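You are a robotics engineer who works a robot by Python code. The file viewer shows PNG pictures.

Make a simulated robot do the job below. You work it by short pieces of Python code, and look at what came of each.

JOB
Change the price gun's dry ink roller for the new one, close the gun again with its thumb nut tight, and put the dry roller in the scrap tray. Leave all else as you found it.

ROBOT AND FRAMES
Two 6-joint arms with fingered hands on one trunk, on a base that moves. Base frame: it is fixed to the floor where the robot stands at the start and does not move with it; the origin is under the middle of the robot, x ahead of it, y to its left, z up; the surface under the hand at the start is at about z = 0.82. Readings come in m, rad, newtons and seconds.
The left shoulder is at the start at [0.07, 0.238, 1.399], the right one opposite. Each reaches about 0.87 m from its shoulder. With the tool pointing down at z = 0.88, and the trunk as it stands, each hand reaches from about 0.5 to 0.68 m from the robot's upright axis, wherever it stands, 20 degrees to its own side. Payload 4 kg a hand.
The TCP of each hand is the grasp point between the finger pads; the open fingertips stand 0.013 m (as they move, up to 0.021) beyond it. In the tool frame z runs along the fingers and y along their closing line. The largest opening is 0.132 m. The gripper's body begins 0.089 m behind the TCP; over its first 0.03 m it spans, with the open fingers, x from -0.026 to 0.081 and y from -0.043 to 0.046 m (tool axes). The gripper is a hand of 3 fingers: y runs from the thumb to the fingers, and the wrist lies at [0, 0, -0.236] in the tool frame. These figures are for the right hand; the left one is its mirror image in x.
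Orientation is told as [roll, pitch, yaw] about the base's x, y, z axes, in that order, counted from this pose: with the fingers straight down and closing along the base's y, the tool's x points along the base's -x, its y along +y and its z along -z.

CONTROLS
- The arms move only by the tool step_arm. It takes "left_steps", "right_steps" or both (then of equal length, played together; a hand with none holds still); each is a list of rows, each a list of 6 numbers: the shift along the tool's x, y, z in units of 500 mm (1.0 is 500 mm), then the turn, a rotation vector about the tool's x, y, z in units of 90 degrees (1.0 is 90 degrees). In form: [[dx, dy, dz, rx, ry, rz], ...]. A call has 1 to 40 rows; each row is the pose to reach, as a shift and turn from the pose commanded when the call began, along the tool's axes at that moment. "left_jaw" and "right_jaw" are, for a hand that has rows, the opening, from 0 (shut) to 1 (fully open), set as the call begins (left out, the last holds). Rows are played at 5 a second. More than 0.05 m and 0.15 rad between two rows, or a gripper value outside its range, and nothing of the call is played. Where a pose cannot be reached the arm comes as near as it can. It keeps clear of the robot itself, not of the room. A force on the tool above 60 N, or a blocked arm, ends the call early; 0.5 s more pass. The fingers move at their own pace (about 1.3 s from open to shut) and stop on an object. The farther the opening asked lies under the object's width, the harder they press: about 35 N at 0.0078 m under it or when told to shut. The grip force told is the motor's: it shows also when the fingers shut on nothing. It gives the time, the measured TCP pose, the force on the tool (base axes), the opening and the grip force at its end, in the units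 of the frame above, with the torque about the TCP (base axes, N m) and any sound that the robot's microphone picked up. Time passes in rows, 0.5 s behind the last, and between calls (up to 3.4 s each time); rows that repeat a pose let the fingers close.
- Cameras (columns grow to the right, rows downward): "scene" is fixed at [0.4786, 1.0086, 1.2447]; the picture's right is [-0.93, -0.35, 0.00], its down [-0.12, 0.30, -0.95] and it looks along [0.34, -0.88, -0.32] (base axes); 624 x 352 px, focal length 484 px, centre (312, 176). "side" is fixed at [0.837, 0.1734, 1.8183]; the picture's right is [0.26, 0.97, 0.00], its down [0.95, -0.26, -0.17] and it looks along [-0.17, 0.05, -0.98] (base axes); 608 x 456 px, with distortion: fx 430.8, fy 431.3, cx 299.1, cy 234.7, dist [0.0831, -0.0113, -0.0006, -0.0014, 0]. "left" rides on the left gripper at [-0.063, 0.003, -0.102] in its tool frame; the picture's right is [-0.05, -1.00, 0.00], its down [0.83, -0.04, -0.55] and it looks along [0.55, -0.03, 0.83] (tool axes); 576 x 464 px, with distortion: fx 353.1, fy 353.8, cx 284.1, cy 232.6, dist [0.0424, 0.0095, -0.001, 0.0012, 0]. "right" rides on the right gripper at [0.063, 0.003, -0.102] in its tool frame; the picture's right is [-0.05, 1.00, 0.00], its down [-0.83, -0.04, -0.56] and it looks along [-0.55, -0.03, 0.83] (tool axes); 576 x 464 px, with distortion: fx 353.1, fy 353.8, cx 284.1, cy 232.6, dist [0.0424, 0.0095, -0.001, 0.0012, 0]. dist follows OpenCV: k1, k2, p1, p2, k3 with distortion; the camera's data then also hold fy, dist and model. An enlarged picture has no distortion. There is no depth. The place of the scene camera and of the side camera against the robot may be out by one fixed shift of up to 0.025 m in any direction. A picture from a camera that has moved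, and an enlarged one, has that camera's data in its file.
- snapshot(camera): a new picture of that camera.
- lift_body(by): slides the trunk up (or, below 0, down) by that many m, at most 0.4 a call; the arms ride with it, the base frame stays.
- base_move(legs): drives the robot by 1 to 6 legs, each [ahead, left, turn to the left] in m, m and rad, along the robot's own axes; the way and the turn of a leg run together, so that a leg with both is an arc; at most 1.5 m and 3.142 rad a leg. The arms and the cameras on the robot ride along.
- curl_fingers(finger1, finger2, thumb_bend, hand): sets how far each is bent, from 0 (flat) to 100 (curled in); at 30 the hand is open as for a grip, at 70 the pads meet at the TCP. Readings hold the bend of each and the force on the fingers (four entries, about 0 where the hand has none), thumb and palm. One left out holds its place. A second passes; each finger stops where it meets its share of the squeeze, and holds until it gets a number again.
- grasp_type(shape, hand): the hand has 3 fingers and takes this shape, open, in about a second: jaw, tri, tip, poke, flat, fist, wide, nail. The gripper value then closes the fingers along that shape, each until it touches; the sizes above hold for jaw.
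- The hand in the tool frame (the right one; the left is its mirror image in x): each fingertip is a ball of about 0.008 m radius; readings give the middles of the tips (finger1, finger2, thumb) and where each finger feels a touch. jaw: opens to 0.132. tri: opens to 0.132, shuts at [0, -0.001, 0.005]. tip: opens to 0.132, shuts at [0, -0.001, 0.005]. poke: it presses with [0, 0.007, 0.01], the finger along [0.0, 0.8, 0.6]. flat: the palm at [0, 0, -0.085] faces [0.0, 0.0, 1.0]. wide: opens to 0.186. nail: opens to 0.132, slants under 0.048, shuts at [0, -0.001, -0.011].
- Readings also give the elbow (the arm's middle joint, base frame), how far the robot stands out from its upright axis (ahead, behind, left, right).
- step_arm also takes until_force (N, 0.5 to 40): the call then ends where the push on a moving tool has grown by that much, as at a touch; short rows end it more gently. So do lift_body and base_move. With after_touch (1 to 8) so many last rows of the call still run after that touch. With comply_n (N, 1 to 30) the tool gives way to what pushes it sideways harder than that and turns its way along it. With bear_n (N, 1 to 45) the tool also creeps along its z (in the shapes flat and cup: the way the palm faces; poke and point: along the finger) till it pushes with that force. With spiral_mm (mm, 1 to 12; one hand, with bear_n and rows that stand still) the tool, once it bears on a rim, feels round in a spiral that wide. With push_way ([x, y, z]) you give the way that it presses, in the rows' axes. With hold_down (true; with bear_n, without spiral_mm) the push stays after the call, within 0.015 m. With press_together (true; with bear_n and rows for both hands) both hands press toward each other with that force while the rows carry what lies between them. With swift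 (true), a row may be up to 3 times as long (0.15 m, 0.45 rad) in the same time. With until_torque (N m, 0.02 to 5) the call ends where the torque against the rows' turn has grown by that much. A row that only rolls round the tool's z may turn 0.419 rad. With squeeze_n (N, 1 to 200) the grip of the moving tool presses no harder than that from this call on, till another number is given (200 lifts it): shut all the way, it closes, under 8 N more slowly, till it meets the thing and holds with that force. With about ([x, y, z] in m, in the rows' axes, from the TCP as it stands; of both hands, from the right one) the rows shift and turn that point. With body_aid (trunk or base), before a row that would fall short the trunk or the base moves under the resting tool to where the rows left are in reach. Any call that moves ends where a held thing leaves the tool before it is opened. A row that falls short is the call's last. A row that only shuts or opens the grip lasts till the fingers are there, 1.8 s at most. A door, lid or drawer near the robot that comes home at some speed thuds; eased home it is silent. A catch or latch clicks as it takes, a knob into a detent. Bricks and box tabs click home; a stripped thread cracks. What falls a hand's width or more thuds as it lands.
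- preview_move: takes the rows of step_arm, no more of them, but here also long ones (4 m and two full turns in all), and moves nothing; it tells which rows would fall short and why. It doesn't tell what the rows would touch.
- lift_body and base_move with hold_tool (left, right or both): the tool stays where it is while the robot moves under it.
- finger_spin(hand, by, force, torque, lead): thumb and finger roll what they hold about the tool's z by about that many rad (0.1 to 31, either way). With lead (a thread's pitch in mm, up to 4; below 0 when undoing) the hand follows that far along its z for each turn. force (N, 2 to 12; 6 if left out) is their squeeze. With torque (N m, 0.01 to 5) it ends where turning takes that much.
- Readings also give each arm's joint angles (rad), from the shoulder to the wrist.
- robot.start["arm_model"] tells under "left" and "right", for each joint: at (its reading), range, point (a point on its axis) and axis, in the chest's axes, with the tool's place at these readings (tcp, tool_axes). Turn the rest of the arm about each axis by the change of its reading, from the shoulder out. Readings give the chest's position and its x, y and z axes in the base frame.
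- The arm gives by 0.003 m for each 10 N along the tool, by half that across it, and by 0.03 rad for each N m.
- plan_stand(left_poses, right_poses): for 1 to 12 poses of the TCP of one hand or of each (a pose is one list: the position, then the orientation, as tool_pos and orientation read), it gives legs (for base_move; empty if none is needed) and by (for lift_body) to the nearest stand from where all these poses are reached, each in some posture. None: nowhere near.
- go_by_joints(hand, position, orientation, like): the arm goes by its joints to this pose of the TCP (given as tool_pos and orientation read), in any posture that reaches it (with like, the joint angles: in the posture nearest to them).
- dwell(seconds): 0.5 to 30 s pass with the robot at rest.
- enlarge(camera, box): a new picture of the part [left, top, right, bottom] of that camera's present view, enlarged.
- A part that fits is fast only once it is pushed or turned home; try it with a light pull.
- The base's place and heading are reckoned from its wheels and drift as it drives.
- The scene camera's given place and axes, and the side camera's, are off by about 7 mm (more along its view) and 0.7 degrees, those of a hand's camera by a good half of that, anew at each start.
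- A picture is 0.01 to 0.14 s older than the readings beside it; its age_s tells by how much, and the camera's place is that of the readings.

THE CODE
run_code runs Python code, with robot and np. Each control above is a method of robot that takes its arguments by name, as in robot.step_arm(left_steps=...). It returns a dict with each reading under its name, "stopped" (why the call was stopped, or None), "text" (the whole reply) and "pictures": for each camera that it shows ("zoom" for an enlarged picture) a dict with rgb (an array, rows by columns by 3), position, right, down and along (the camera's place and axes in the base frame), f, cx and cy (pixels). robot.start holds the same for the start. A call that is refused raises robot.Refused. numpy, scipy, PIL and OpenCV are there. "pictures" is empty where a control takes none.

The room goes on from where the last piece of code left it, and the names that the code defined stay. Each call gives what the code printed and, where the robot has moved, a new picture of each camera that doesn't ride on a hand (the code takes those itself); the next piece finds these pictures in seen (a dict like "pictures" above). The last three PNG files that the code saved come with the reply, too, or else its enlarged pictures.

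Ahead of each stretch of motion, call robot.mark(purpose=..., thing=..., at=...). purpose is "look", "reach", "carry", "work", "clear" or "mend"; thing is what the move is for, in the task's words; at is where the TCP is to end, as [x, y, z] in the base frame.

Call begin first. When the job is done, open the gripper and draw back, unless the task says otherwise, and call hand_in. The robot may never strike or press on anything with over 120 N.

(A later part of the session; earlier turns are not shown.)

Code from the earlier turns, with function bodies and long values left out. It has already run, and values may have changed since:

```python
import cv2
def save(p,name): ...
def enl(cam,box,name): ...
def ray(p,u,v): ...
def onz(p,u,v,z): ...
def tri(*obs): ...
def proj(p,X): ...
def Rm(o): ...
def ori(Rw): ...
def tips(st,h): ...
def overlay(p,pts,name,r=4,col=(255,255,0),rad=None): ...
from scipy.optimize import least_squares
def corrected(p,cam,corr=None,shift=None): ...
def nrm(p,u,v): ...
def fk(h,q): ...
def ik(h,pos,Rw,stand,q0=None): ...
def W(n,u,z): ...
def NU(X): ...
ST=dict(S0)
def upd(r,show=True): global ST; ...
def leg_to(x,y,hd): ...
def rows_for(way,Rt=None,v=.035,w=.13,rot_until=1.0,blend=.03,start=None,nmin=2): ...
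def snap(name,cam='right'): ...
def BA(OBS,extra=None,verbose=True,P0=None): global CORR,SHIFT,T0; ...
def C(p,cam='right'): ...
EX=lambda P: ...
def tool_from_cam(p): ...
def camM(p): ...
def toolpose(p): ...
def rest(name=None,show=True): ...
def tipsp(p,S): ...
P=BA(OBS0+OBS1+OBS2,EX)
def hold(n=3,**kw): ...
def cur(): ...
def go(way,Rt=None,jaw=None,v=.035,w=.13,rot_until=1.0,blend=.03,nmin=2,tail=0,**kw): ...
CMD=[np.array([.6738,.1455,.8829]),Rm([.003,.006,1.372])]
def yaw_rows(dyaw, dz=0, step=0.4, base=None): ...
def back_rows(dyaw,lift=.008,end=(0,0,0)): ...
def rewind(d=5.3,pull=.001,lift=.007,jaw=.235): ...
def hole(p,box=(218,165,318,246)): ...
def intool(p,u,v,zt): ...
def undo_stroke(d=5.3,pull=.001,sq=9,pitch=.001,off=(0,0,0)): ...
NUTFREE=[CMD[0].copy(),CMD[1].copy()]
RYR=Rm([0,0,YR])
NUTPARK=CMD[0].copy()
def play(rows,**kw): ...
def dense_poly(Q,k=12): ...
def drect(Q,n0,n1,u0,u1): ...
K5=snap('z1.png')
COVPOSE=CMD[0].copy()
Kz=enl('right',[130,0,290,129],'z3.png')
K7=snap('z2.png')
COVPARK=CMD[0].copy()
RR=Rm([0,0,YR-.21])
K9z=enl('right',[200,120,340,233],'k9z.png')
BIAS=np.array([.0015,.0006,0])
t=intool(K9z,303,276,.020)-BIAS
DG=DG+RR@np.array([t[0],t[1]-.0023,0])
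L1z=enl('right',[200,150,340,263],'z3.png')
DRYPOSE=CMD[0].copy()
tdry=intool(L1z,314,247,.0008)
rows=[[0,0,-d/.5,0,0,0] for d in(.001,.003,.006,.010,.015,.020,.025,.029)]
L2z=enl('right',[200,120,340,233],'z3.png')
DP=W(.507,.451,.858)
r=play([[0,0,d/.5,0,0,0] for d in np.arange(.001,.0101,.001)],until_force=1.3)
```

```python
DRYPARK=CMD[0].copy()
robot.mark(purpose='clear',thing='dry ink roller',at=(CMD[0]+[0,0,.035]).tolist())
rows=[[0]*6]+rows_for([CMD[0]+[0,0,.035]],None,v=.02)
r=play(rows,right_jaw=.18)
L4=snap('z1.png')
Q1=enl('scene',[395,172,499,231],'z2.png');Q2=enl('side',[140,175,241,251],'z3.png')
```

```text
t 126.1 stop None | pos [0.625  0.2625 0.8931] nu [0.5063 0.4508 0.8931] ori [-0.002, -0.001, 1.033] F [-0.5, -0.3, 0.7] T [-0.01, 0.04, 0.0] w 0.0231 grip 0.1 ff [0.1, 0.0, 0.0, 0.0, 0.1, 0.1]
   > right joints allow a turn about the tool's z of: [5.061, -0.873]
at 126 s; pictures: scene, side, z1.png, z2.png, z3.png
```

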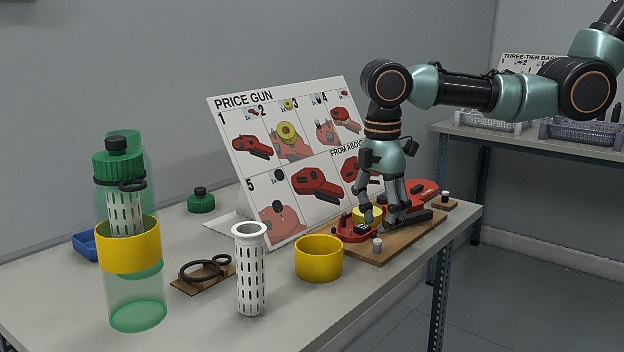

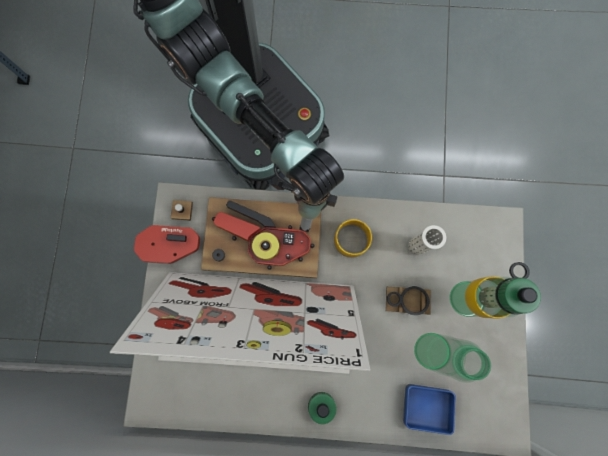

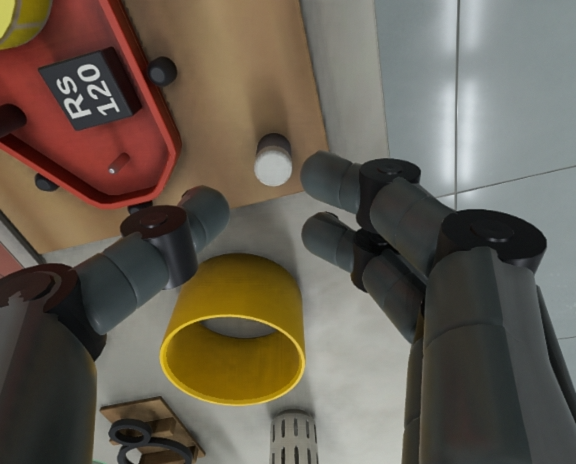

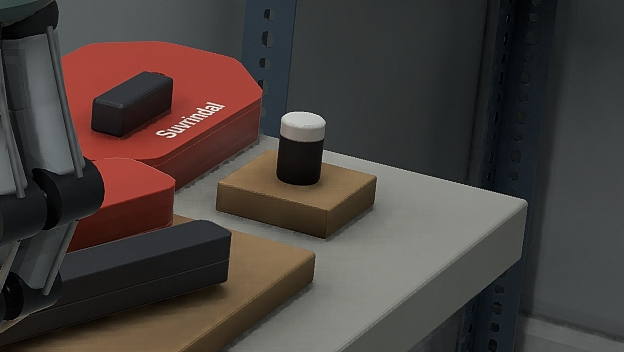

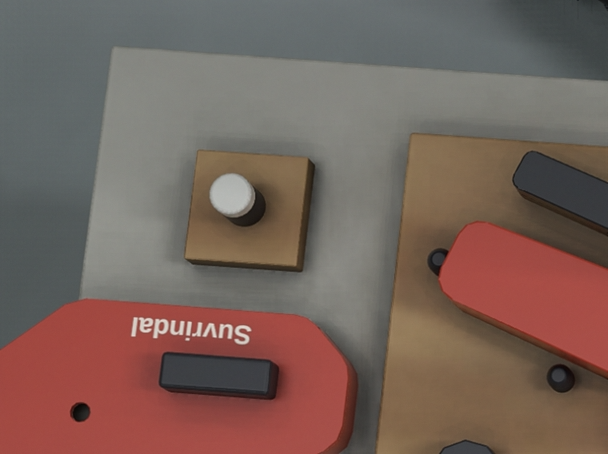

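```python
NR=P['roller'].copy()
NG=NR-RR[:,1]*.0032;NG[2]=.8575
robot.mark(purpose='reach',thing='new ink roller',at=NG.tolist())
r=go([[NG[0],NG[1],.896],[NG[0],NG[1],.8765]],RR,v=.035,blend=.03)
U1=snap('z1.png');U1z=enl('right',[200,120,340,233],'z2.png');G=enl('scene',[395,155,499,214],'z3.png')
print(proj(C(U1z),NR))
```

```text
t 128.8 stop None | pos [ 0.5423 -0.0246  0.8782] nu [0.521  0.1524 0.8782] ori [0.0, -0.001, 1.033] F [-0.3, -0.3, -0.2] T [-0.03, 0.01, 0.01] w 0.0232 grip 0.1 ff [0.0, 0.0, 0.0, 0.0, 0.0, 0.0]
   > right joints allow a turn about the tool's z of: [4.887, -0.873]
[327.4251 276.0077]
at 129 s; pictures: scene, side, z1.png, z2.png, z3.png
```

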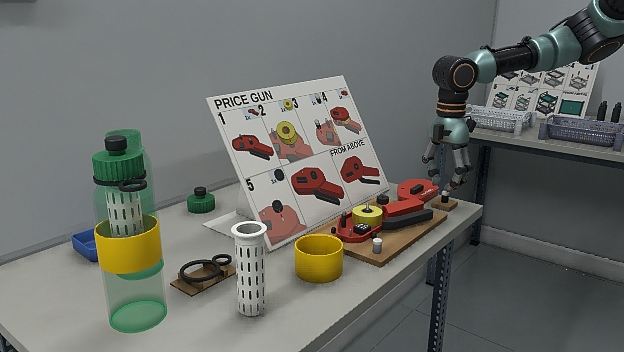

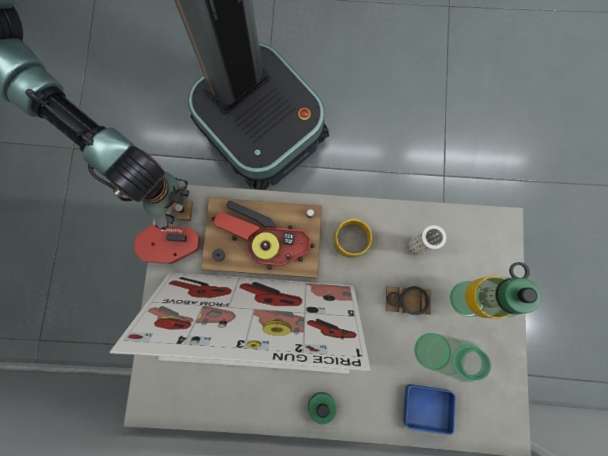

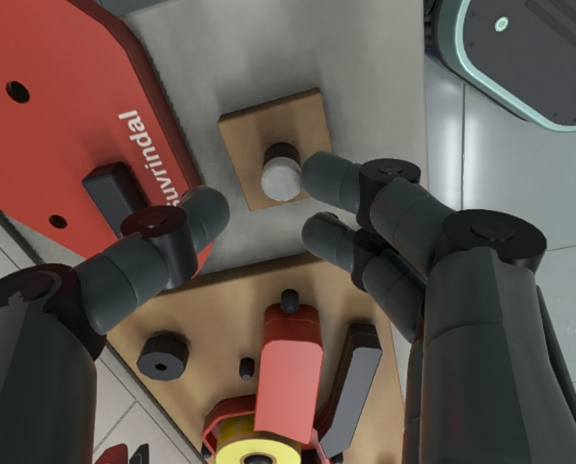

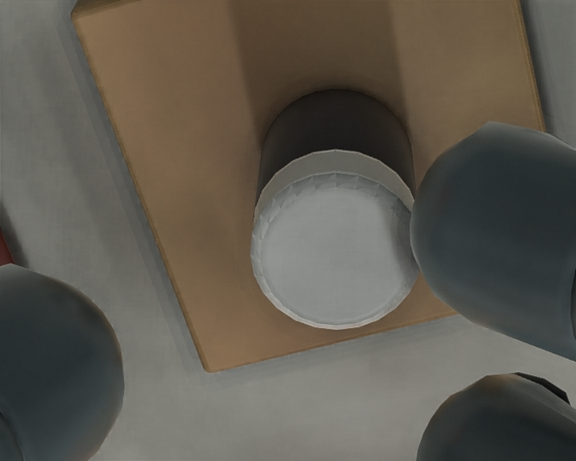

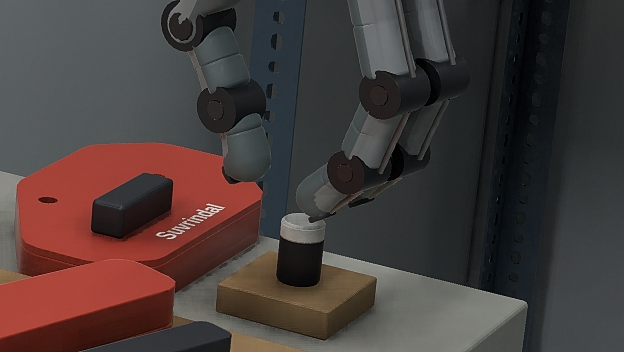

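```python
def circ_fit(p,pts,r,guess):
    # pts: pixels on a horizontal (tool-z normal) circle of radius r; returns its centre in the tool frame
    def f(x): return [np.linalg.norm(intool(p,u,v,x[2])[:2]-x[:2])-r for u,v in pts]
    so=least_squares(f,guess,x_scale=1e-3);return so.x,np.abs(so.fun).max()
def edgepts(p,c,r0,r1,angs):
    g=cv2.GaussianBlur(p['rgb'].astype(np.float32),(0,0),1.0).mean(2) if False else cv2.GaussianBlur(p['rgb'][:,:,2].astype(np.float32),(0,0),1.0);out=[]
    for a in np.radians(angs):
        rs=np.arange(r0,r1,.25);xs=(c[0]+rs*np.cos(a)).astype(np.float32);ys=(c[1]+rs*np.sin(a)).astype(np.float32)
        v=cv2.remap(g,xs[None],ys[None],cv2.INTER_LINEAR)[0];k=np.argmin(np.gradient(v));out.append((xs[k],ys[k]))
    return out
pa=edgepts(K9z,(303,272),65,95,np.arange(0,181,12));pb=edgepts(U1z,(336,251),65,95,np.arange(36,181,12))
for p,pts in((K9z,pa),(U1z,pb)):
    print(circ_fit(p,pts,.008,[0,0,.02]))
for z in(.019,.020,.021,.022,.023): print(z,intool(U1z,336,255,z),intool(K9z,303,276,z))
# base of each roller (near edge against the floor) 
print(intool(K9z,306,109,.045),intool(U1z,337,89,.045))
q=C(G,'scene');print(proj(q,NR),[proj(q,CMD[0]+RR@np.array(t)) for t in ST['right_fingertips']])
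```

```text
(array([-0.0001,  0.0025,  0.0209]), np.float64(5.604694784949564e-05))
(array([0.0015, 0.0057, 0.0219]), np.float64(6.479203717620063e-05))
0.019 [0.0028 0.0058 0.019 ] [0.0008 0.0027 0.019 ]
0.02 [0.0023 0.0058 0.02  ] [0.0003 0.0026 0.02  ]
0.021 [0.0018 0.0057 0.021 ] [-0.0002  0.0026  0.021 ]
0.022 [0.0013 0.0057 0.022 ] [-0.0007  0.0025  0.022 ]
0.023 [0.0008 0.0057 0.023 ] [-0.0012  0.0025  0.023 ]
[0.0069 0.0029 0.045 ] [0.0088 0.0062 0.045 ]
[302.888  220.5005] [array([365.4599, 188.4212]), array([325.7465, 203.5452]), array([254.6251, 167.0866])]
at 129 s; pictures: none, as the robot has not moved
```

```python
NG=CMD[0]+RR@np.array([.0015,.0025,.0205]);print(NG,NU(NG))
r=go([[NG[0],NG[1],NG[2]+.012],NG],RR,v=.008,blend=.004,until_force=4)
r=hold(1,right_jaw=0,squeeze_n=10)
print(r['right_fingertips'])
U2z=enl('right',[200,150,340,263],'z1.png')
if r['right_grip_force']>3 and r['right_width']>.002:
    robot.mark(purpose='carry',thing='new ink roller',at=DRYPOSE.tolist())
    r=play([[0,0,-d/.5,0,0,0] for d in(.001,.003,.006,.010,.015,.020,.025,.030)],until_force=5)
    print(r['right_fingertips'])
    U3z=enl('right',[200,150,340,263],'z2.png');G=enl('scene',[395,155,499,214],'z3.png')
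```

```text
[ 0.5392 -0.0248  0.856 ] [0.5182 0.1511 0.856 ]
t 130.6 stop None | pos [ 0.5394 -0.0263  0.8552] nu [0.5188 0.1498 0.8552] ori [0.0, -0.001, 1.033] F [0.5, -0.4, 0.2] T [0.01, 0.02, -0.01] w 0.0232 grip 0.0 ff [0.0, 0.1, 0.0, 0.1, 0.0, 0.0]
   > right joints allow a turn about the tool's z of: [4.887, -0.873]
t 131.9 stop None | pos [ 0.5404 -0.025   0.8561] nu [0.5194 0.1514 0.8561] ori [0.0, -0.001, 1.033] F [-1.1, -0.1, 1.0] T [-0.02, -0.01, -0.02] w 0.0089 grip 7.6 ff [1.7, 2.3, 0.0, 0.0, 3.8, 0.0]
   > right joints allow a turn about the tool's z of: [4.887, -0.873]
[[0.0113, 0.0124, 0.0055], [-0.0116, 0.0113, 0.0048], [0.0005, -0.0122, 0.0035]]
t 134.0 stop None | pos [ 0.539  -0.0249  0.8861] nu [0.518  0.151  0.8861] ori [0.0, -0.001, 1.033] F [-0.3, -0.1, -0.1] T [0.0, 0.01, -0.01] w 0.0081 grip 6.9 ff [3.4, 3.5, 0.0, 0.1, 5.7, 0.1]
   > right joints allow a turn about the tool's z of: [4.887, -1.047]
[[0.012, 0.0129, 0.006], [-0.0116, 0.0113, 0.0048], [-0.0002, -0.0114, 0.0033]]
at 134 s; pictures: scene, side, z1.png, z2.png, z3.png
```

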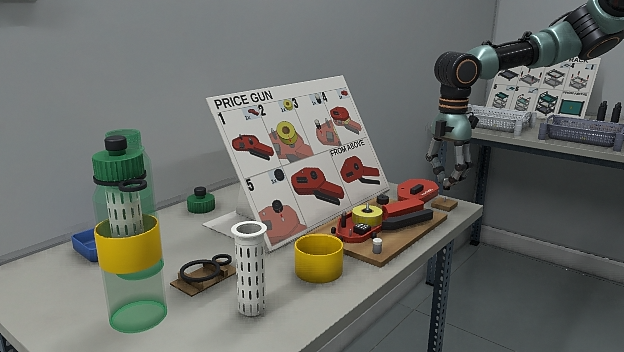

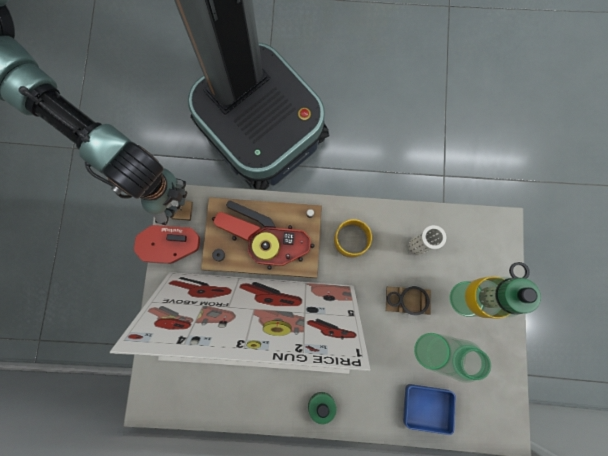

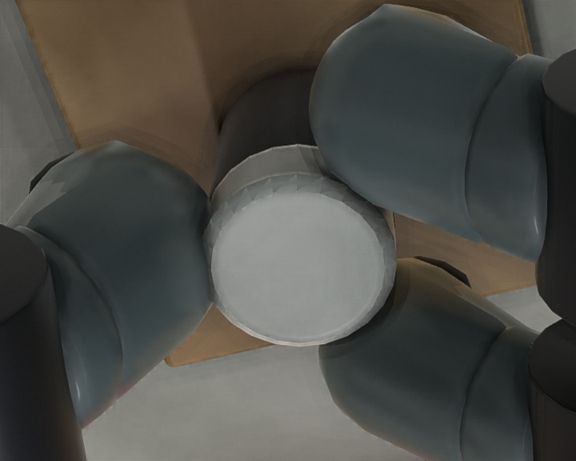

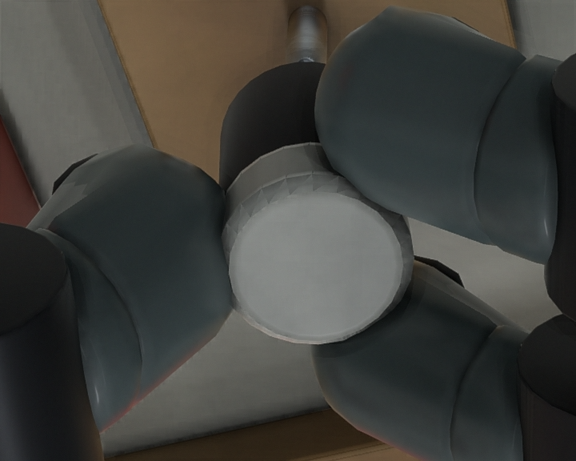

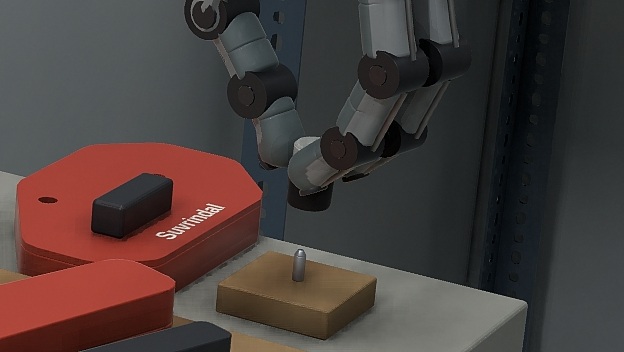

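```python
IP=DRYPOSE+RR@np.array([.0009,.0007,0])
r=go([[CMD[0][0],CMD[0][1],.908],[IP[0],IP[1],.908],[IP[0],IP[1],.884]],RR,v=.035,blend=.02)
V1z=enl('right',[200,120,340,233],'z1.png');V1s=enl('scene',[324,212,376,241],'z2.png');V1=snap('z3.png')
print(r['right_fingertips'])
```

```text
t 137.6 stop None | pos [0.6859 0.2263 0.883 ] nu [0.5756 0.4363 0.883 ] ori [0.0, 0.001, 1.033] F [-0.2, -0.3, 0.4] T [-0.03, 0.0, -0.02] w 0.0059 grip 7.0 ff [3.9, 3.4, 0.1, 0.0, 5.4, 0.1]
   > right joints allow a turn about the tool's z of: [5.061, -0.698]
[[0.0126, 0.0117, 0.0046], [-0.0115, 0.0104, 0.0056], [0.0001, -0.0109, 0.0037]]
at 138 s; pictures: scene, side, z1.png, z2.png, z3.png
```

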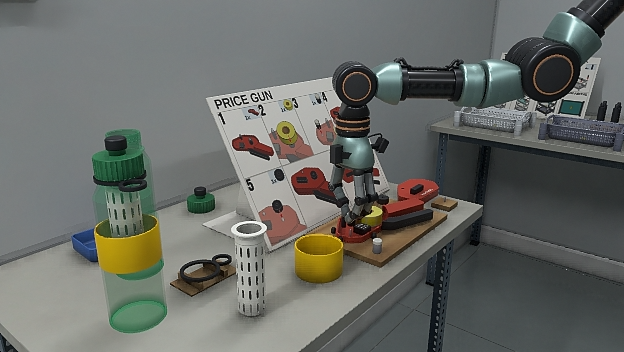

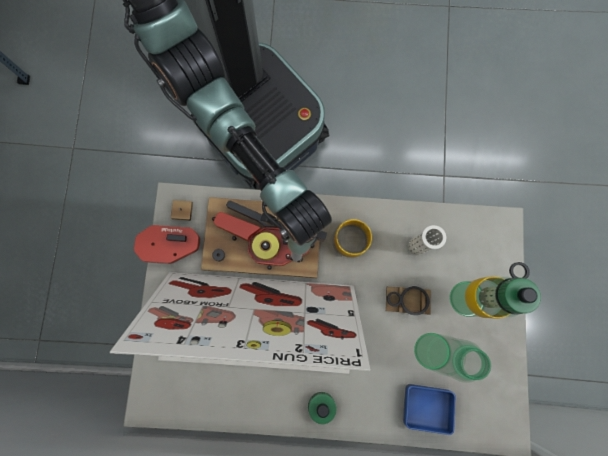

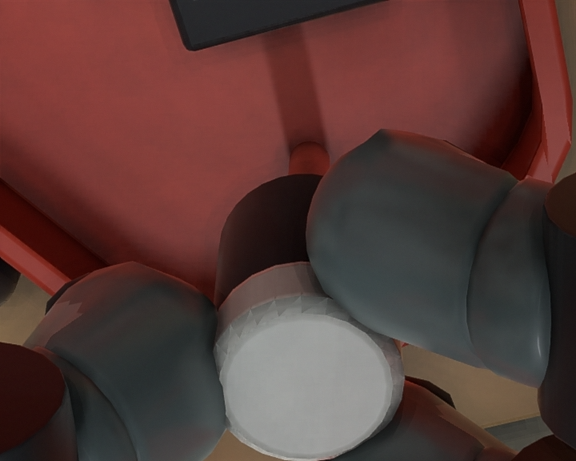

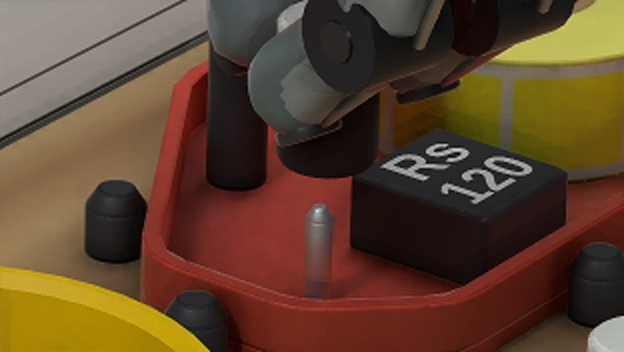

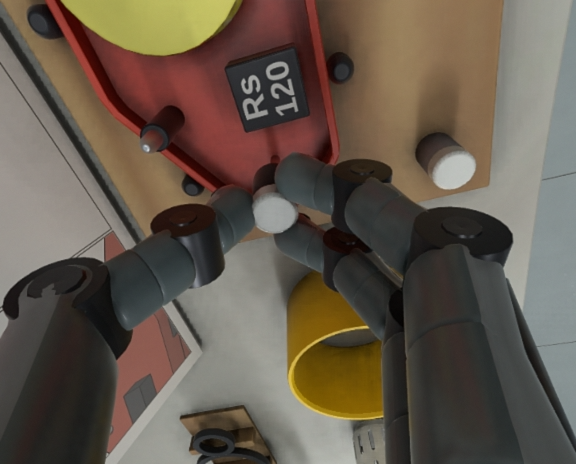

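```python
def edgepts2(p,c,r0,r1,angs,ch=0,sign=1):
    g=cv2.GaussianBlur(p['rgb'][:,:,ch].astype(np.float32),(0,0),1.0);out=[]
    for a in np.radians(angs):
        rs=np.arange(r0,r1,.25);xs=(c[0]+rs*np.cos(a)).astype(np.float32);ys=(c[1]+rs*np.sin(a)).astype(np.float32)
        v=cv2.remap(g,xs[None],ys[None],cv2.INTER_LINEAR)[0];k=np.argmax(sign*np.gradient(v));out.append((float(xs[k]),float(ys[k])))
    return out
def circ_xy(p,pts,r,z):
    f=lambda x:[np.linalg.norm(intool(p,u,v,z)[:2]-x)-r for u,v in pts]
    so=least_squares(f,[0,.003],x_scale=1e-3);return so.x,np.abs(so.fun).max()
top=circ_fit(V1z,edgepts(V1z,(310,378),70,100,np.arange(30,150,10)),.008,[0,0,.001]);print('new top',top)
print('dry top',circ_fit(L1z,edgepts(L1z,(315,241),70,100,np.arange(40,150,10)),.008,[0,0,.001]))
pb=edgepts2(V1z,(300,245),55,90,np.arange(190,281,10));print(np.round(pb,1))
pd=edgepts2(L1z,(310,120),55,90,np.arange(190,276,10));pk=edgepts2(K9z,(306,175),50,85,np.arange(190,351,10))
for r_ in(.0077,.008):
    print(r_,'new bottom',circ_xy(V1z,pb,r_,.0257),'dry bottom on pin',circ_xy(L1z,pd,r_,.0262),'dry bottom hover',circ_xy(K9z,pk,r_,.0454))
print('pin base now',intool(V1z,309.5,142,.0494)-[.0022,0,0],' after lift',intool(L2z,305.5,103,.0552)-[.0022,0,0], 'tip',intool(L2z,303.5,176,.0552-.016))
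```

```text
new top (array([-0.0022,  0.0027,  0.0047]), np.float64(0.0010715987775231223))
dry top (array([-0.0078,  0.0026,  0.0152]), np.float64(0.00019058321293052155))
[[221.5 231.2]
 [226.5 218.2]
 [234.  206.9]
 [242.7 197. ]
 [253.1 189.1]
 [264.  182.6]
 [275.7 178.3]
 [287.6 174.6]
 [300.  173.2]
 [312.6 173.4]]
0.0077 new bottom (array([0.0002, 0.0024]), np.float64(0.0001279061890893437)) dry bottom on pin (array([0.0002, 0.0028]), np.float64(0.0004864151479917096)) dry bottom hover (array([-0.0006,  0.0025]), np.float64(0.0010149305387508016))
0.008 new bottom (array([-0.0001,  0.0025]), np.float64(7.715971092692175e-05)) dry bottom on pin (array([-0.0001,  0.003 ]), np.float64(0.00044021175109585156)) dry bottom hover (array([-0.001 ,  0.0025]), np.float64(0.0008797236288737662))
pin base now [-0.0007  0.0029  0.0494]  after lift [0.0015 0.0025 0.0552] tip [0.0019 0.0024 0.0392]
at 138 s; pictures: none, as the robot has not moved
```

```python
off=np.array([-.0014,.0004])
ds=[.002,.005,.007,.009,.011,.013,.0155,.018,.020,.022,.0235,.025,.026,.027]
rows=[[off[0]/.5,off[1]/.5,d/.5,0,0,0] for d in ds]
r=play(rows,until_force=3)
print(r['right_fingertips'])
V2z=enl('right',[200,150,340,263],'z1.png');V2s=enl('scene',[324,212,376,241],'z2.png')
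```

```text
t 141.1 stop stopped in row 14 (right hand): the force on the tool changed by as much as was asked; the commanded pose now lies on the row's line, as far along as the tool got | pos [0.6862 0.2274 0.8581] nu [0.5755 0.4374 0.8581] ori [0.0, 0.001, 1.033] F [0.4, -2.4, 0.0] T [0.0, 0.01, 0.01] w 0.0071 grip 8.9 ff [5.3, 3.6, 0.1, 0.1, 7.8, 0.0]
   > right joints allow a turn about the tool's z of: [5.061, -0.698]
   > stopped in row 14 (right hand): the force on the tool changed by as much as was asked; the commanded pose now lies on the row's line, as far along as the tool got
CMD on line [0.6853 0.2281 0.8581] miss 0.0011800728498484873
[[0.0126, 0.0117, 0.0046], [-0.0124, 0.01, 0.0045], [0.0001, -0.0109, 0.0037]]
at 141 s; pictures: scene, side, z1.png, z2.png
```

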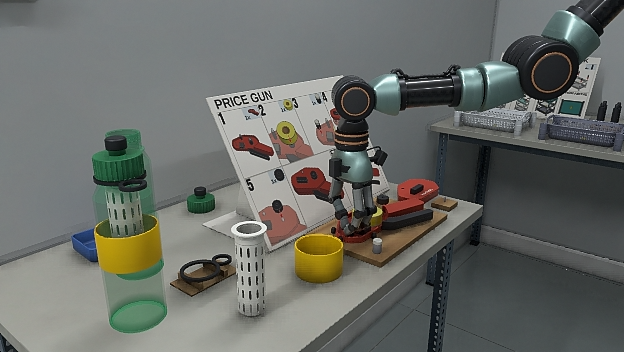

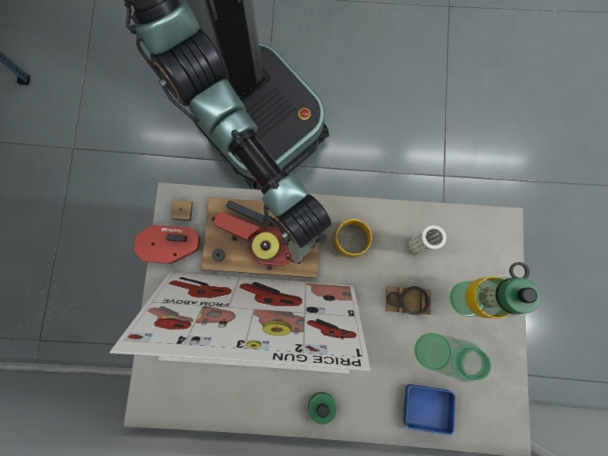

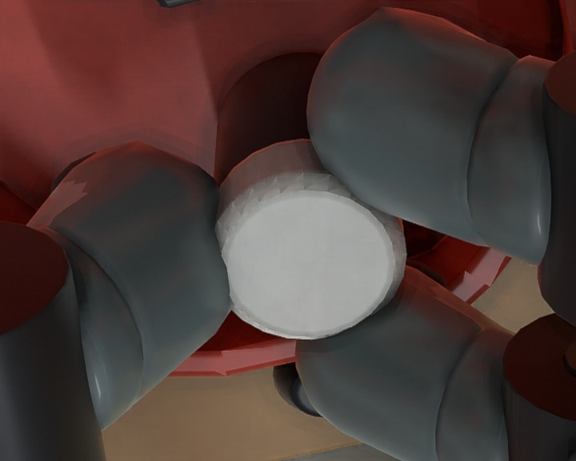

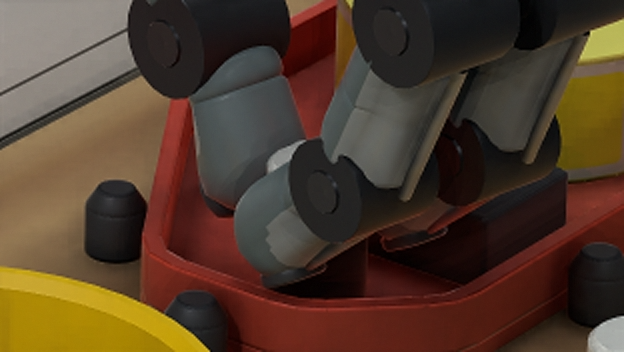

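```python
robot.mark(purpose='clear',thing='new ink roller',at=(CMD[0]+[0,0,.045]).tolist())
rows=[[0,0,-.0005/.5,0,0,0],[0,0,-.0012/.5,0,0,0],[0,0,-.002/.5,0,0,0]]+[[0,0,-d/.5,0,0,0] for d in(.006,.015,.028,.04,.046)]
r=play(rows,right_jaw=.17)
X1=enl('scene',[315,195,419,254],'z1.png');X2=snap('z2.png');X3=enl('side',[125,200,226,276],'z3.png')
```

```text
t 144.0 stop None | pos [0.6858 0.2276 0.9045] nu [0.5751 0.4375 0.9045] ori [0.0, 0.001, 1.033] F [-0.7, 0.2, 0.5] T [0.01, -0.01, -0.01] w 0.0229 grip 0.0 ff [0.0, 0.0, 0.0, 0.0, 0.0, 0.0]
   > right joints allow a turn about the tool's z of: [5.061, -0.698]
at 144 s; pictures: scene, side, z1.png, z2.png, z3.png
```

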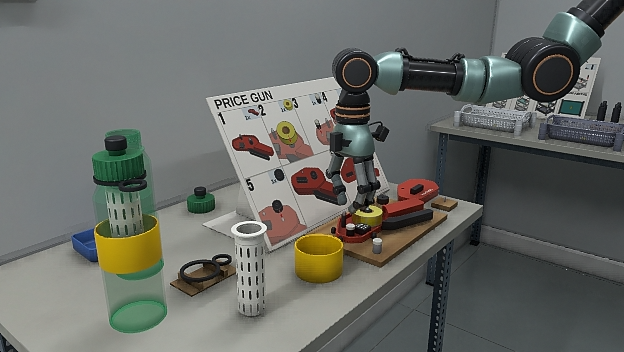

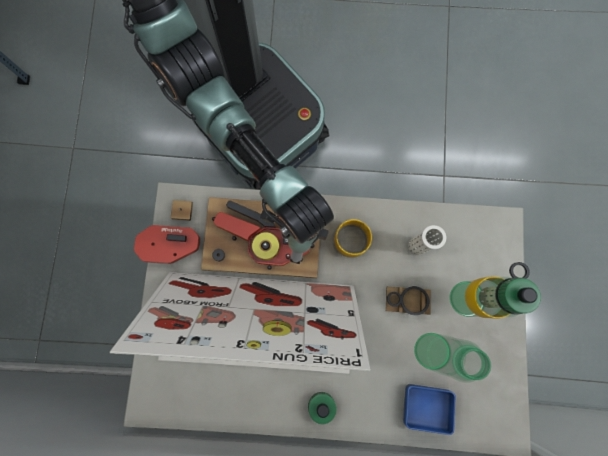

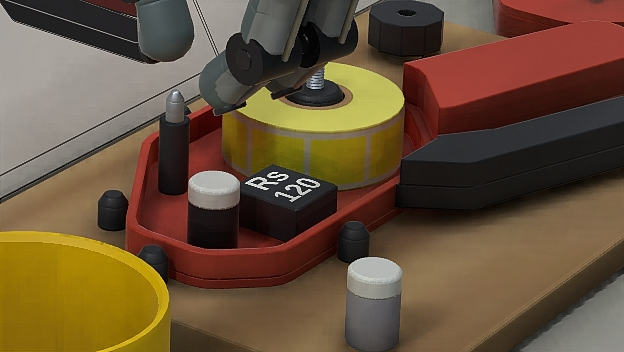

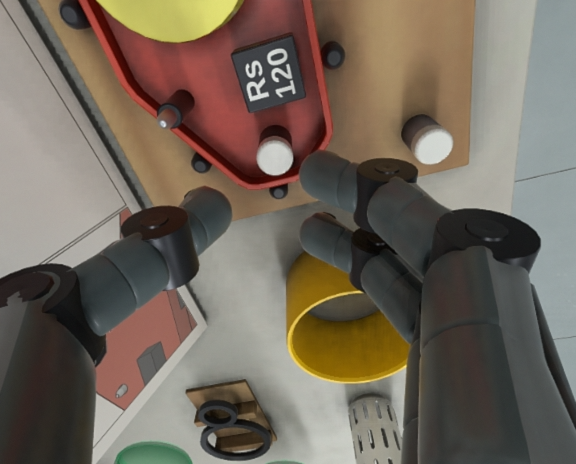

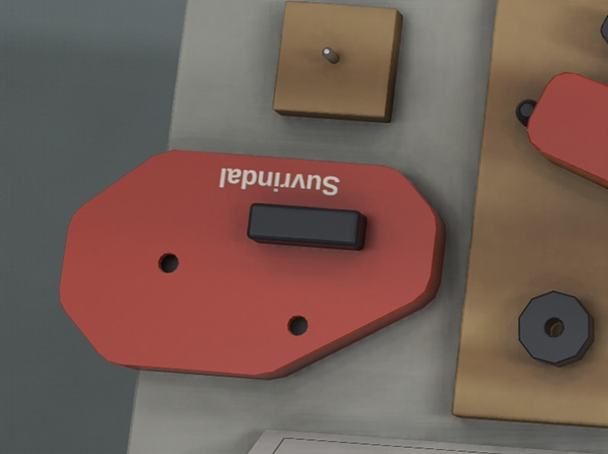

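```python
robot.mark(purpose='reach',thing='price gun cover',at=COVPARK.tolist())
r=go([[COVPARK[0],COVPARK[1],.905],[COVPARK[0],COVPARK[1],.872]],RYR,v=.035,blend=.02,jaw=.185)
Y1=snap('z1.png')
print([intool(K7,u,v,.002) for u,v in[(247,166),(280,165),(286,266),(252,267)]],intool(K7,192,40.5,.015))
```

```text
t 147.5 stop None | pos [ 0.6024 -0.0463  0.8721] nu [0.5849 0.1513 0.8721] ori [0.002, 0.0, 1.237] F [-0.5, -0.5, 0.3] T [0.01, 0.02, -0.05] w 0.0242 grip 0.1 ff [0.0, 0.1, 0.0, 0.1, 0.1, 0.0]
   > right joints allow a turn about the tool's z of: [5.236, -0.524]
[array([ 0.0174, -0.0043,  0.002 ]), array([0.0172, 0.006 , 0.002 ]), array([-0.0233,  0.006 ,  0.002 ]), array([-0.0231, -0.0067,  0.002 ])] [ 0.0504 -0.0174  0.015 ]
at 148 s; pictures: scene, side, z1.png
```

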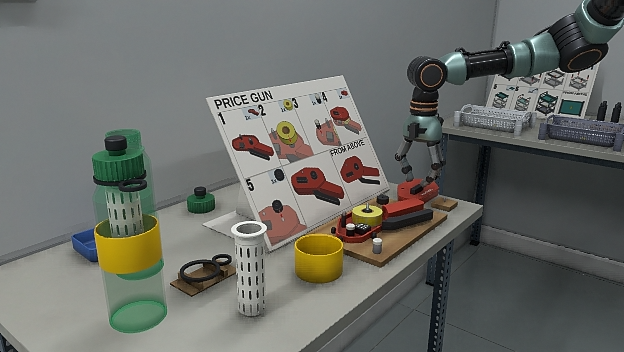

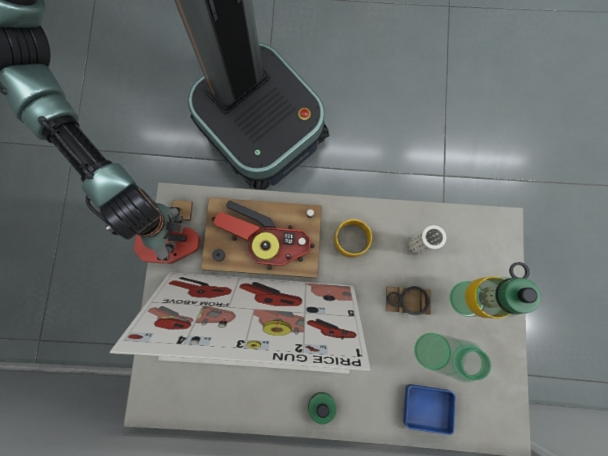

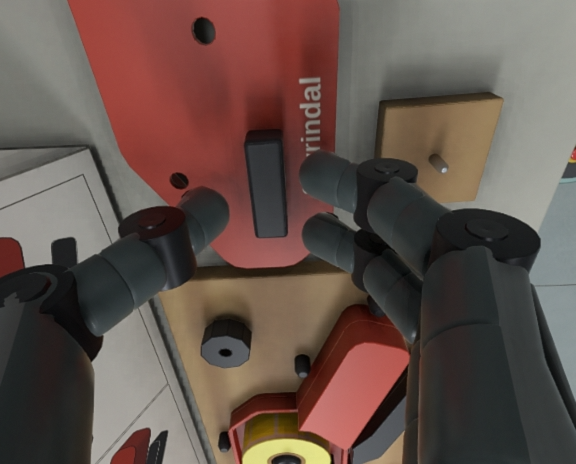

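```python
h=intool(Y1,204,30.5,.015+.0175);print('hole now',h, 'pin hole',intool(Y1,179,180.5,.0325),'rib',np.mean([intool(Y1,u,v,.0195) for u,v in[(245,143),(284,142),(288,237),(254,238)]],0))
d=np.clip(h[:2]-np.array([.0504,-.0174]),-.002,.002)
tgt=COVPARK+RYR@np.array([d[0],d[1],0]);tgt[2]=.8548
r=go([tgt],RYR,v=.01)
r=hold(1,right_jaw=0,squeeze_n=22)
Y2=snap('z1.png');Y2z=enl('right',[130,0,290,129],'z2.png');print(r['right_fingertips'])
```

```text
hole now [ 0.0512 -0.0169  0.0325] pin hole [-0.0008 -0.0367  0.0325] rib [-0.002   0.0003  0.0195]
t 148.5 stop None | pos [ 0.6018 -0.0458  0.8546] nu [0.5842 0.1516 0.8546] ori [0.002, 0.0, 1.237] F [0.2, 0.7, 0.0] T [0.01, 0.03, -0.01] w 0.0242 grip 0.1 ff [0.0, 0.0, 0.1, 0.0, 0.0, 0.0]
   > right joints allow a turn about the tool's z of: [5.411, -0.524]
t 149.6 stop None | pos [ 0.6015 -0.0458  0.8547] nu [0.5839 0.1515 0.8547] ori [0.002, 0.0, 1.237] F [-0.2, -0.8, -0.4] T [0.0, 0.01, 0.0] w 0.009 grip 22.2 ff [3.8, 3.0, 0.0, 0.1, 6.8, 0.0]
   > right joints allow a turn about the tool's z of: [5.411, -0.524]
[[0.0121, 0.0114, 0.0048], [-0.0118, 0.0124, 0.0047], [0.0005, -0.0146, 0.0042]]
at 150 s; pictures: scene, side, z1.png, z2.png
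```

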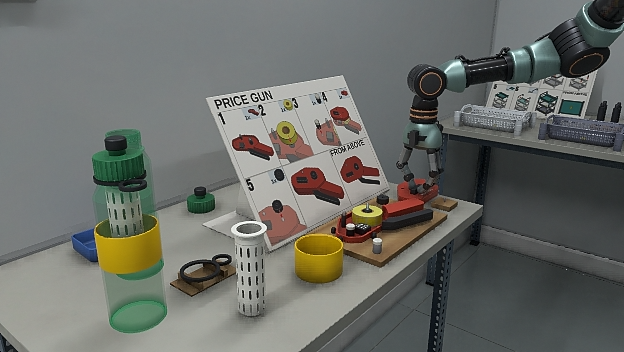

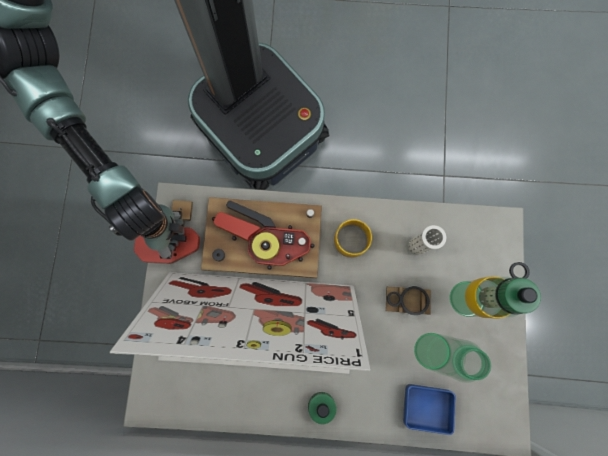

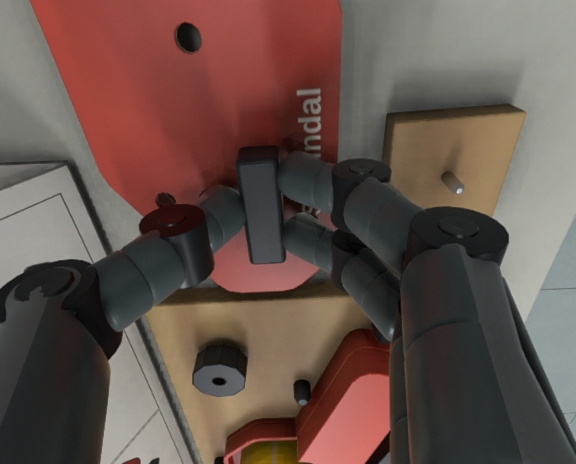

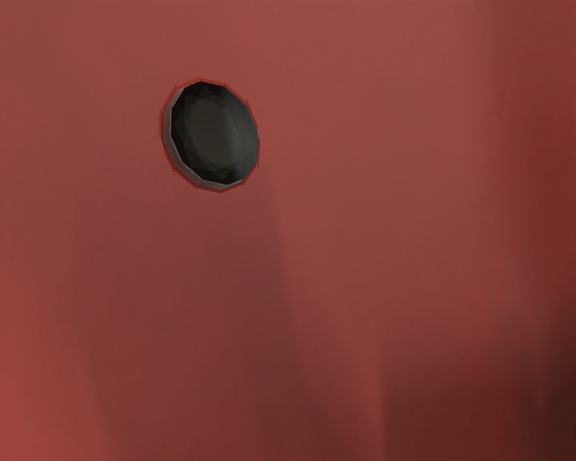

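```python
stud_t=intool(Kz,192,151,.0035);hole0=intool(Kz,224,146,.015);hole1=intool(Y2z,210,135,.015);print(stud_t,hole0,hole1)
d=stud_t[:2]-hole1[:2]
CT=COVPOSE+RYR@np.array([d[0],d[1],0]);print(CT,NU(CT))
robot.mark(purpose='carry',thing='price gun cover',at=CT.tolist())
r=go([[CMD[0][0],CMD[0][1],.928],[CT[0],CT[1],.928],[CT[0],CT[1],.902]],RYR,v=.03,blend=.016)
Y3=snap('z1.png');Y3z=enl('right',[130,0,290,129],'z2.png');Y3s=enl('scene',[320,180,424,239],'z3.png');print(r['right_fingertips'])
```

```text
[ 0.0511 -0.0172  0.0035] [ 0.0502 -0.0174  0.015 ] [ 0.051  -0.0184  0.015 ]
[0.6708 0.2009 0.879 ] [0.5695 0.4074 0.879 ]
t 153.9 stop None | pos [0.6718 0.1999 0.9033] nu [0.5708 0.4067 0.9033] ori [0.002, 0.0, 1.237] F [0.0, -0.1, 0.0] T [0.0, 0.02, 0.01] w 0.0104 grip 21.9 ff [11.1, 9.7, 0.0, 0.1, 20.7, 0.1]
   > right joints allow a turn about the tool's z of: [5.411, -0.524]
[[0.0121, 0.0114, 0.0048], [-0.0119, 0.0115, 0.0047], [-0.0006, -0.0132, 0.0041]]
at 154 s; pictures: scene, side, z1.png, z2.png, z3.png
```

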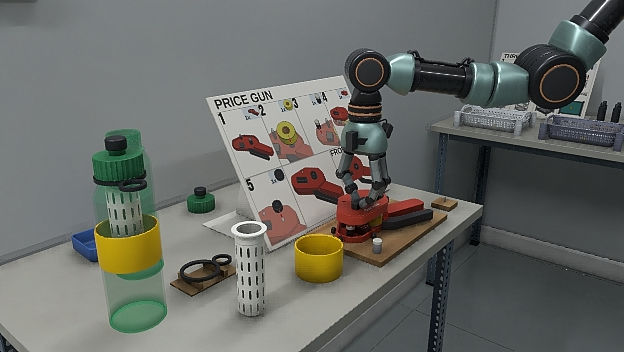

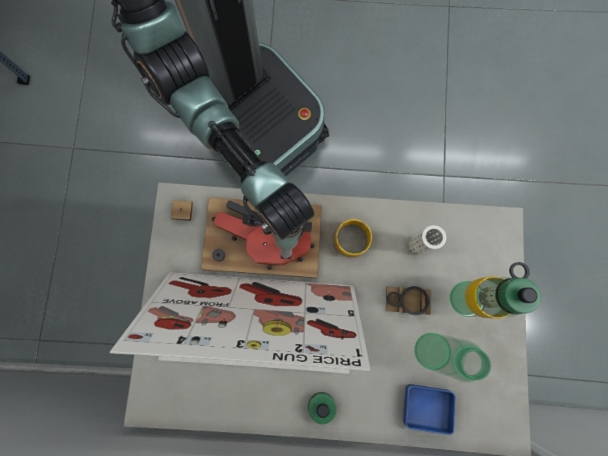

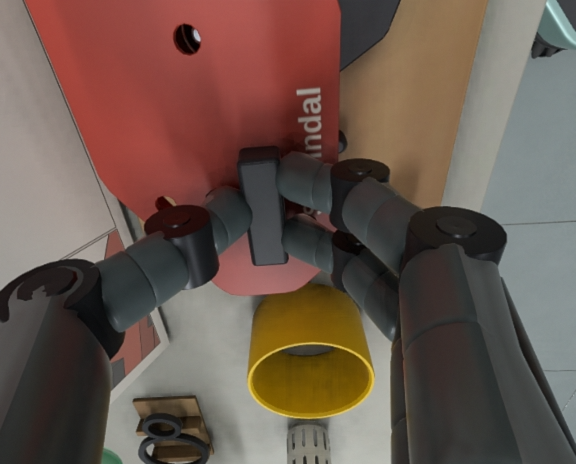

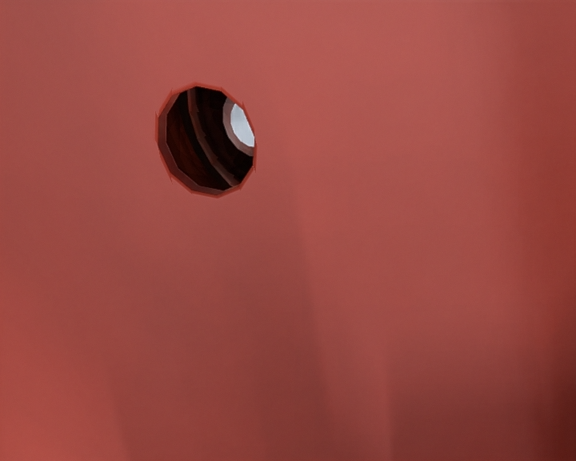

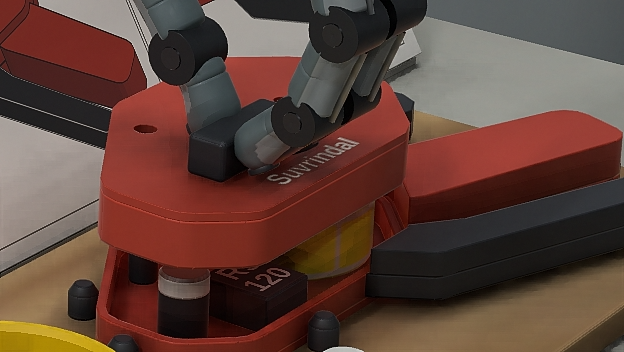

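```python
s=intool(Y3z,253,123,.0265);h=intool(Y3z,206,140,.015);print(s,h,s-h)
q=C(Y3s,'scene');pin=W(.6083,.4087,.8714)
for z in(.885,.887,.889): print(z,proj(q,[pin[0],pin[1],z]))
print('rib',np.array([intool(Y3,u,v,.002) for u,v in[(243,163),(277,162),(286,264),(251,265)]]))
print('rib0',np.array([intool(K5,u,v,.002) for u,v in[(246,165),(280,164),(286,265),(252,266)]]))
```

```text
[ 0.0507 -0.0172  0.0265] [ 0.0507 -0.0188  0.015 ] [0.     0.0016 0.0115]
0.885 [146.1806 140.2929]
0.887 [146.3482 134.5212]
0.889 [146.5161 128.7414]
rib [[ 0.0184 -0.0054  0.002 ]
 [ 0.0182  0.0051  0.002 ]
 [-0.0223  0.0061  0.002 ]
 [-0.0221 -0.007   0.002 ]]
rib0 [[ 0.0177 -0.0045  0.002 ]
 [ 0.0175  0.006   0.002 ]
 [-0.0228  0.0061  0.002 ]
 [-0.0226 -0.0067  0.002 ]]
at 154 s; pictures: none, as the robot has not moved
```

```python
ds=[.002,.004,.006,.008,.010,.012,.014,.016,.018,.020,.0215,.023,.024,.025,.026,.027]
rows=[[-.0002/.5,.0007/.5,d/.5,0,0,.017/(np.pi/2)] for d in ds]
r=play(rows,until_force=3.5)
Y4=snap('z1.png');Y4z=enl('right',[130,0,290,129],'z2.png');Y4s=enl('scene',[325,188,429,247],'z3.png')
```

```text
t 157.7 stop stopped in row 16 (right hand): the force on the tool changed by as much as was asked; the commanded pose now lies on the row's line, as far along as the tool got | pos [0.6717 0.2005 0.8789] nu [0.5705 0.4073 0.8789] ori [0.004, 0.001, 1.23] F [-0.5, 0.4, 0.8] T [0.03, 0.02, 0.0] w 0.0105 grip 22.4 ff [11.6, 10.2, 0.0, 0.1, 21.9, 0.0]
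   > right joints allow a turn about the tool's z of: [5.411, -0.524]
   > stopped in row 16 (right hand): the force on the tool changed by as much as was asked; the commanded pose now lies on the row's line, as far along as the tool got
CMD on line [0.6702 0.2014 0.8789] miss 0.002058609421834924
at 158 s; pictures: scene, side, z1.png, z2.png, z3.png
```

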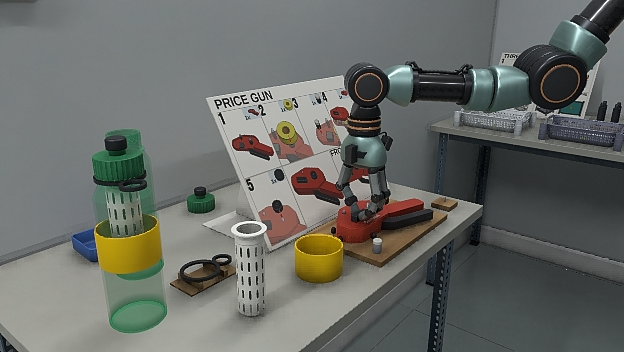

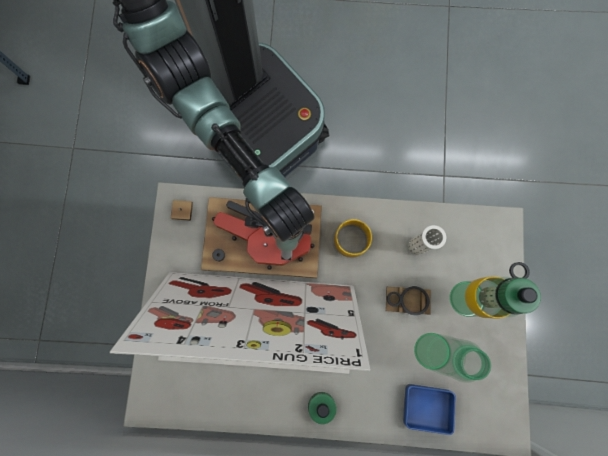

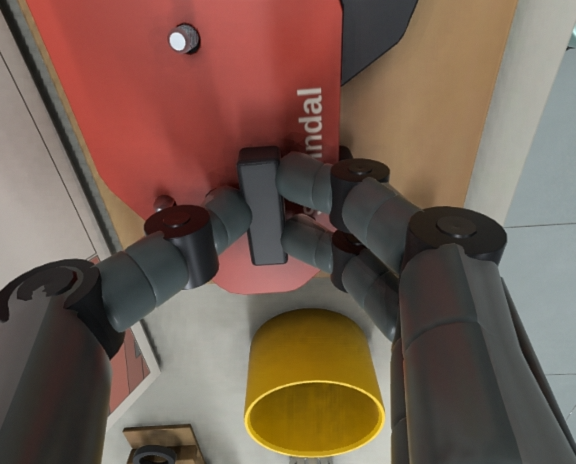

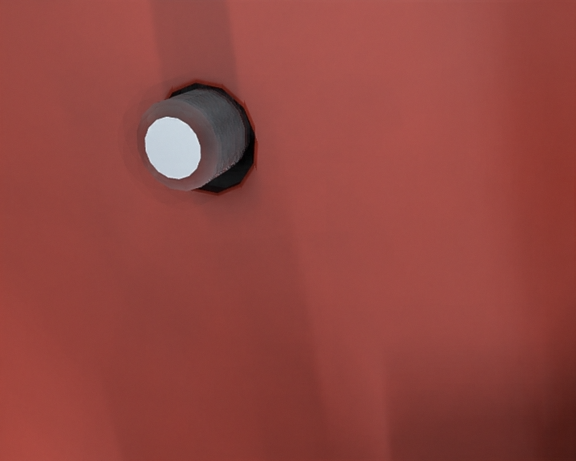

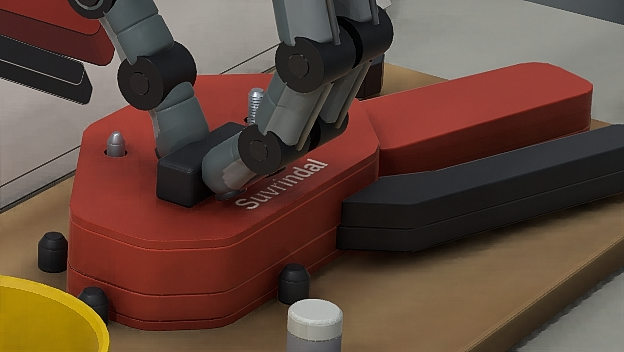

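```python
STUD=CMD[0]+CMD[1]@intool(Y4z,173,148,.0035);print('stud in CMD terms',STUD,NU(STUD),'nutfree',NUTFREE[0],NU(NUTFREE[0]))
robot.mark(purpose='clear',thing='price gun cover',at=(CMD[0]+[0,0,.03]).tolist())
rows=[[0]*6]+rows_for([CMD[0]+[0,0,.028]],None,v=.02)
r=play(rows,right_jaw=.17)
Y5s=enl('scene',[325,188,429,247],'z1.png')
robot.mark(purpose='reach',thing='thumb nut',at=NUTPARK.tolist())
r=go([[NUTPARK[0],NUTPARK[1],.907],[NUTPARK[0],NUTPARK[1],.868]],RYR,v=.035,blend=.02,jaw=.27)
Y6=snap('z2.png');Y6z=enl('right',[200,120,340,233],'z3.png')
```

```text
stud in CMD terms [0.6701 0.1467 0.8754] [0.5864 0.3559 0.8754] nutfree [0.6737 0.1469 0.887 ] [0.5898 0.3572 0.887 ]
t 159.7 stop None | pos [0.6711 0.2005 0.9068] nu [0.57   0.4071 0.9068] ori [0.002, 0.001, 1.23] F [-0.1, -0.4, 0.8] T [0.01, -0.01, 0.01] w 0.0222 grip 0.1 ff [0.0, 0.0, 0.0, 0.0, 0.0, 0.1]
   > right joints allow a turn about the tool's z of: [5.236, -0.524]
t 161.7 stop None | pos [0.6651 0.0394 0.8669] nu [0.6165 0.2527 0.8669] ori [0.002, -0.001, 1.237] F [0.8, 0.3, -0.5] T [0.01, 0.01, 0.02] w 0.036 grip 0.0 ff [0.0, 0.1, 0.0, 0.0, 0.1, 0.1]
   > right joints allow a turn about the tool's z of: [5.411, -0.524]
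at 162 s; pictures: scene, side, z1.png, z2.png, z3.png
```

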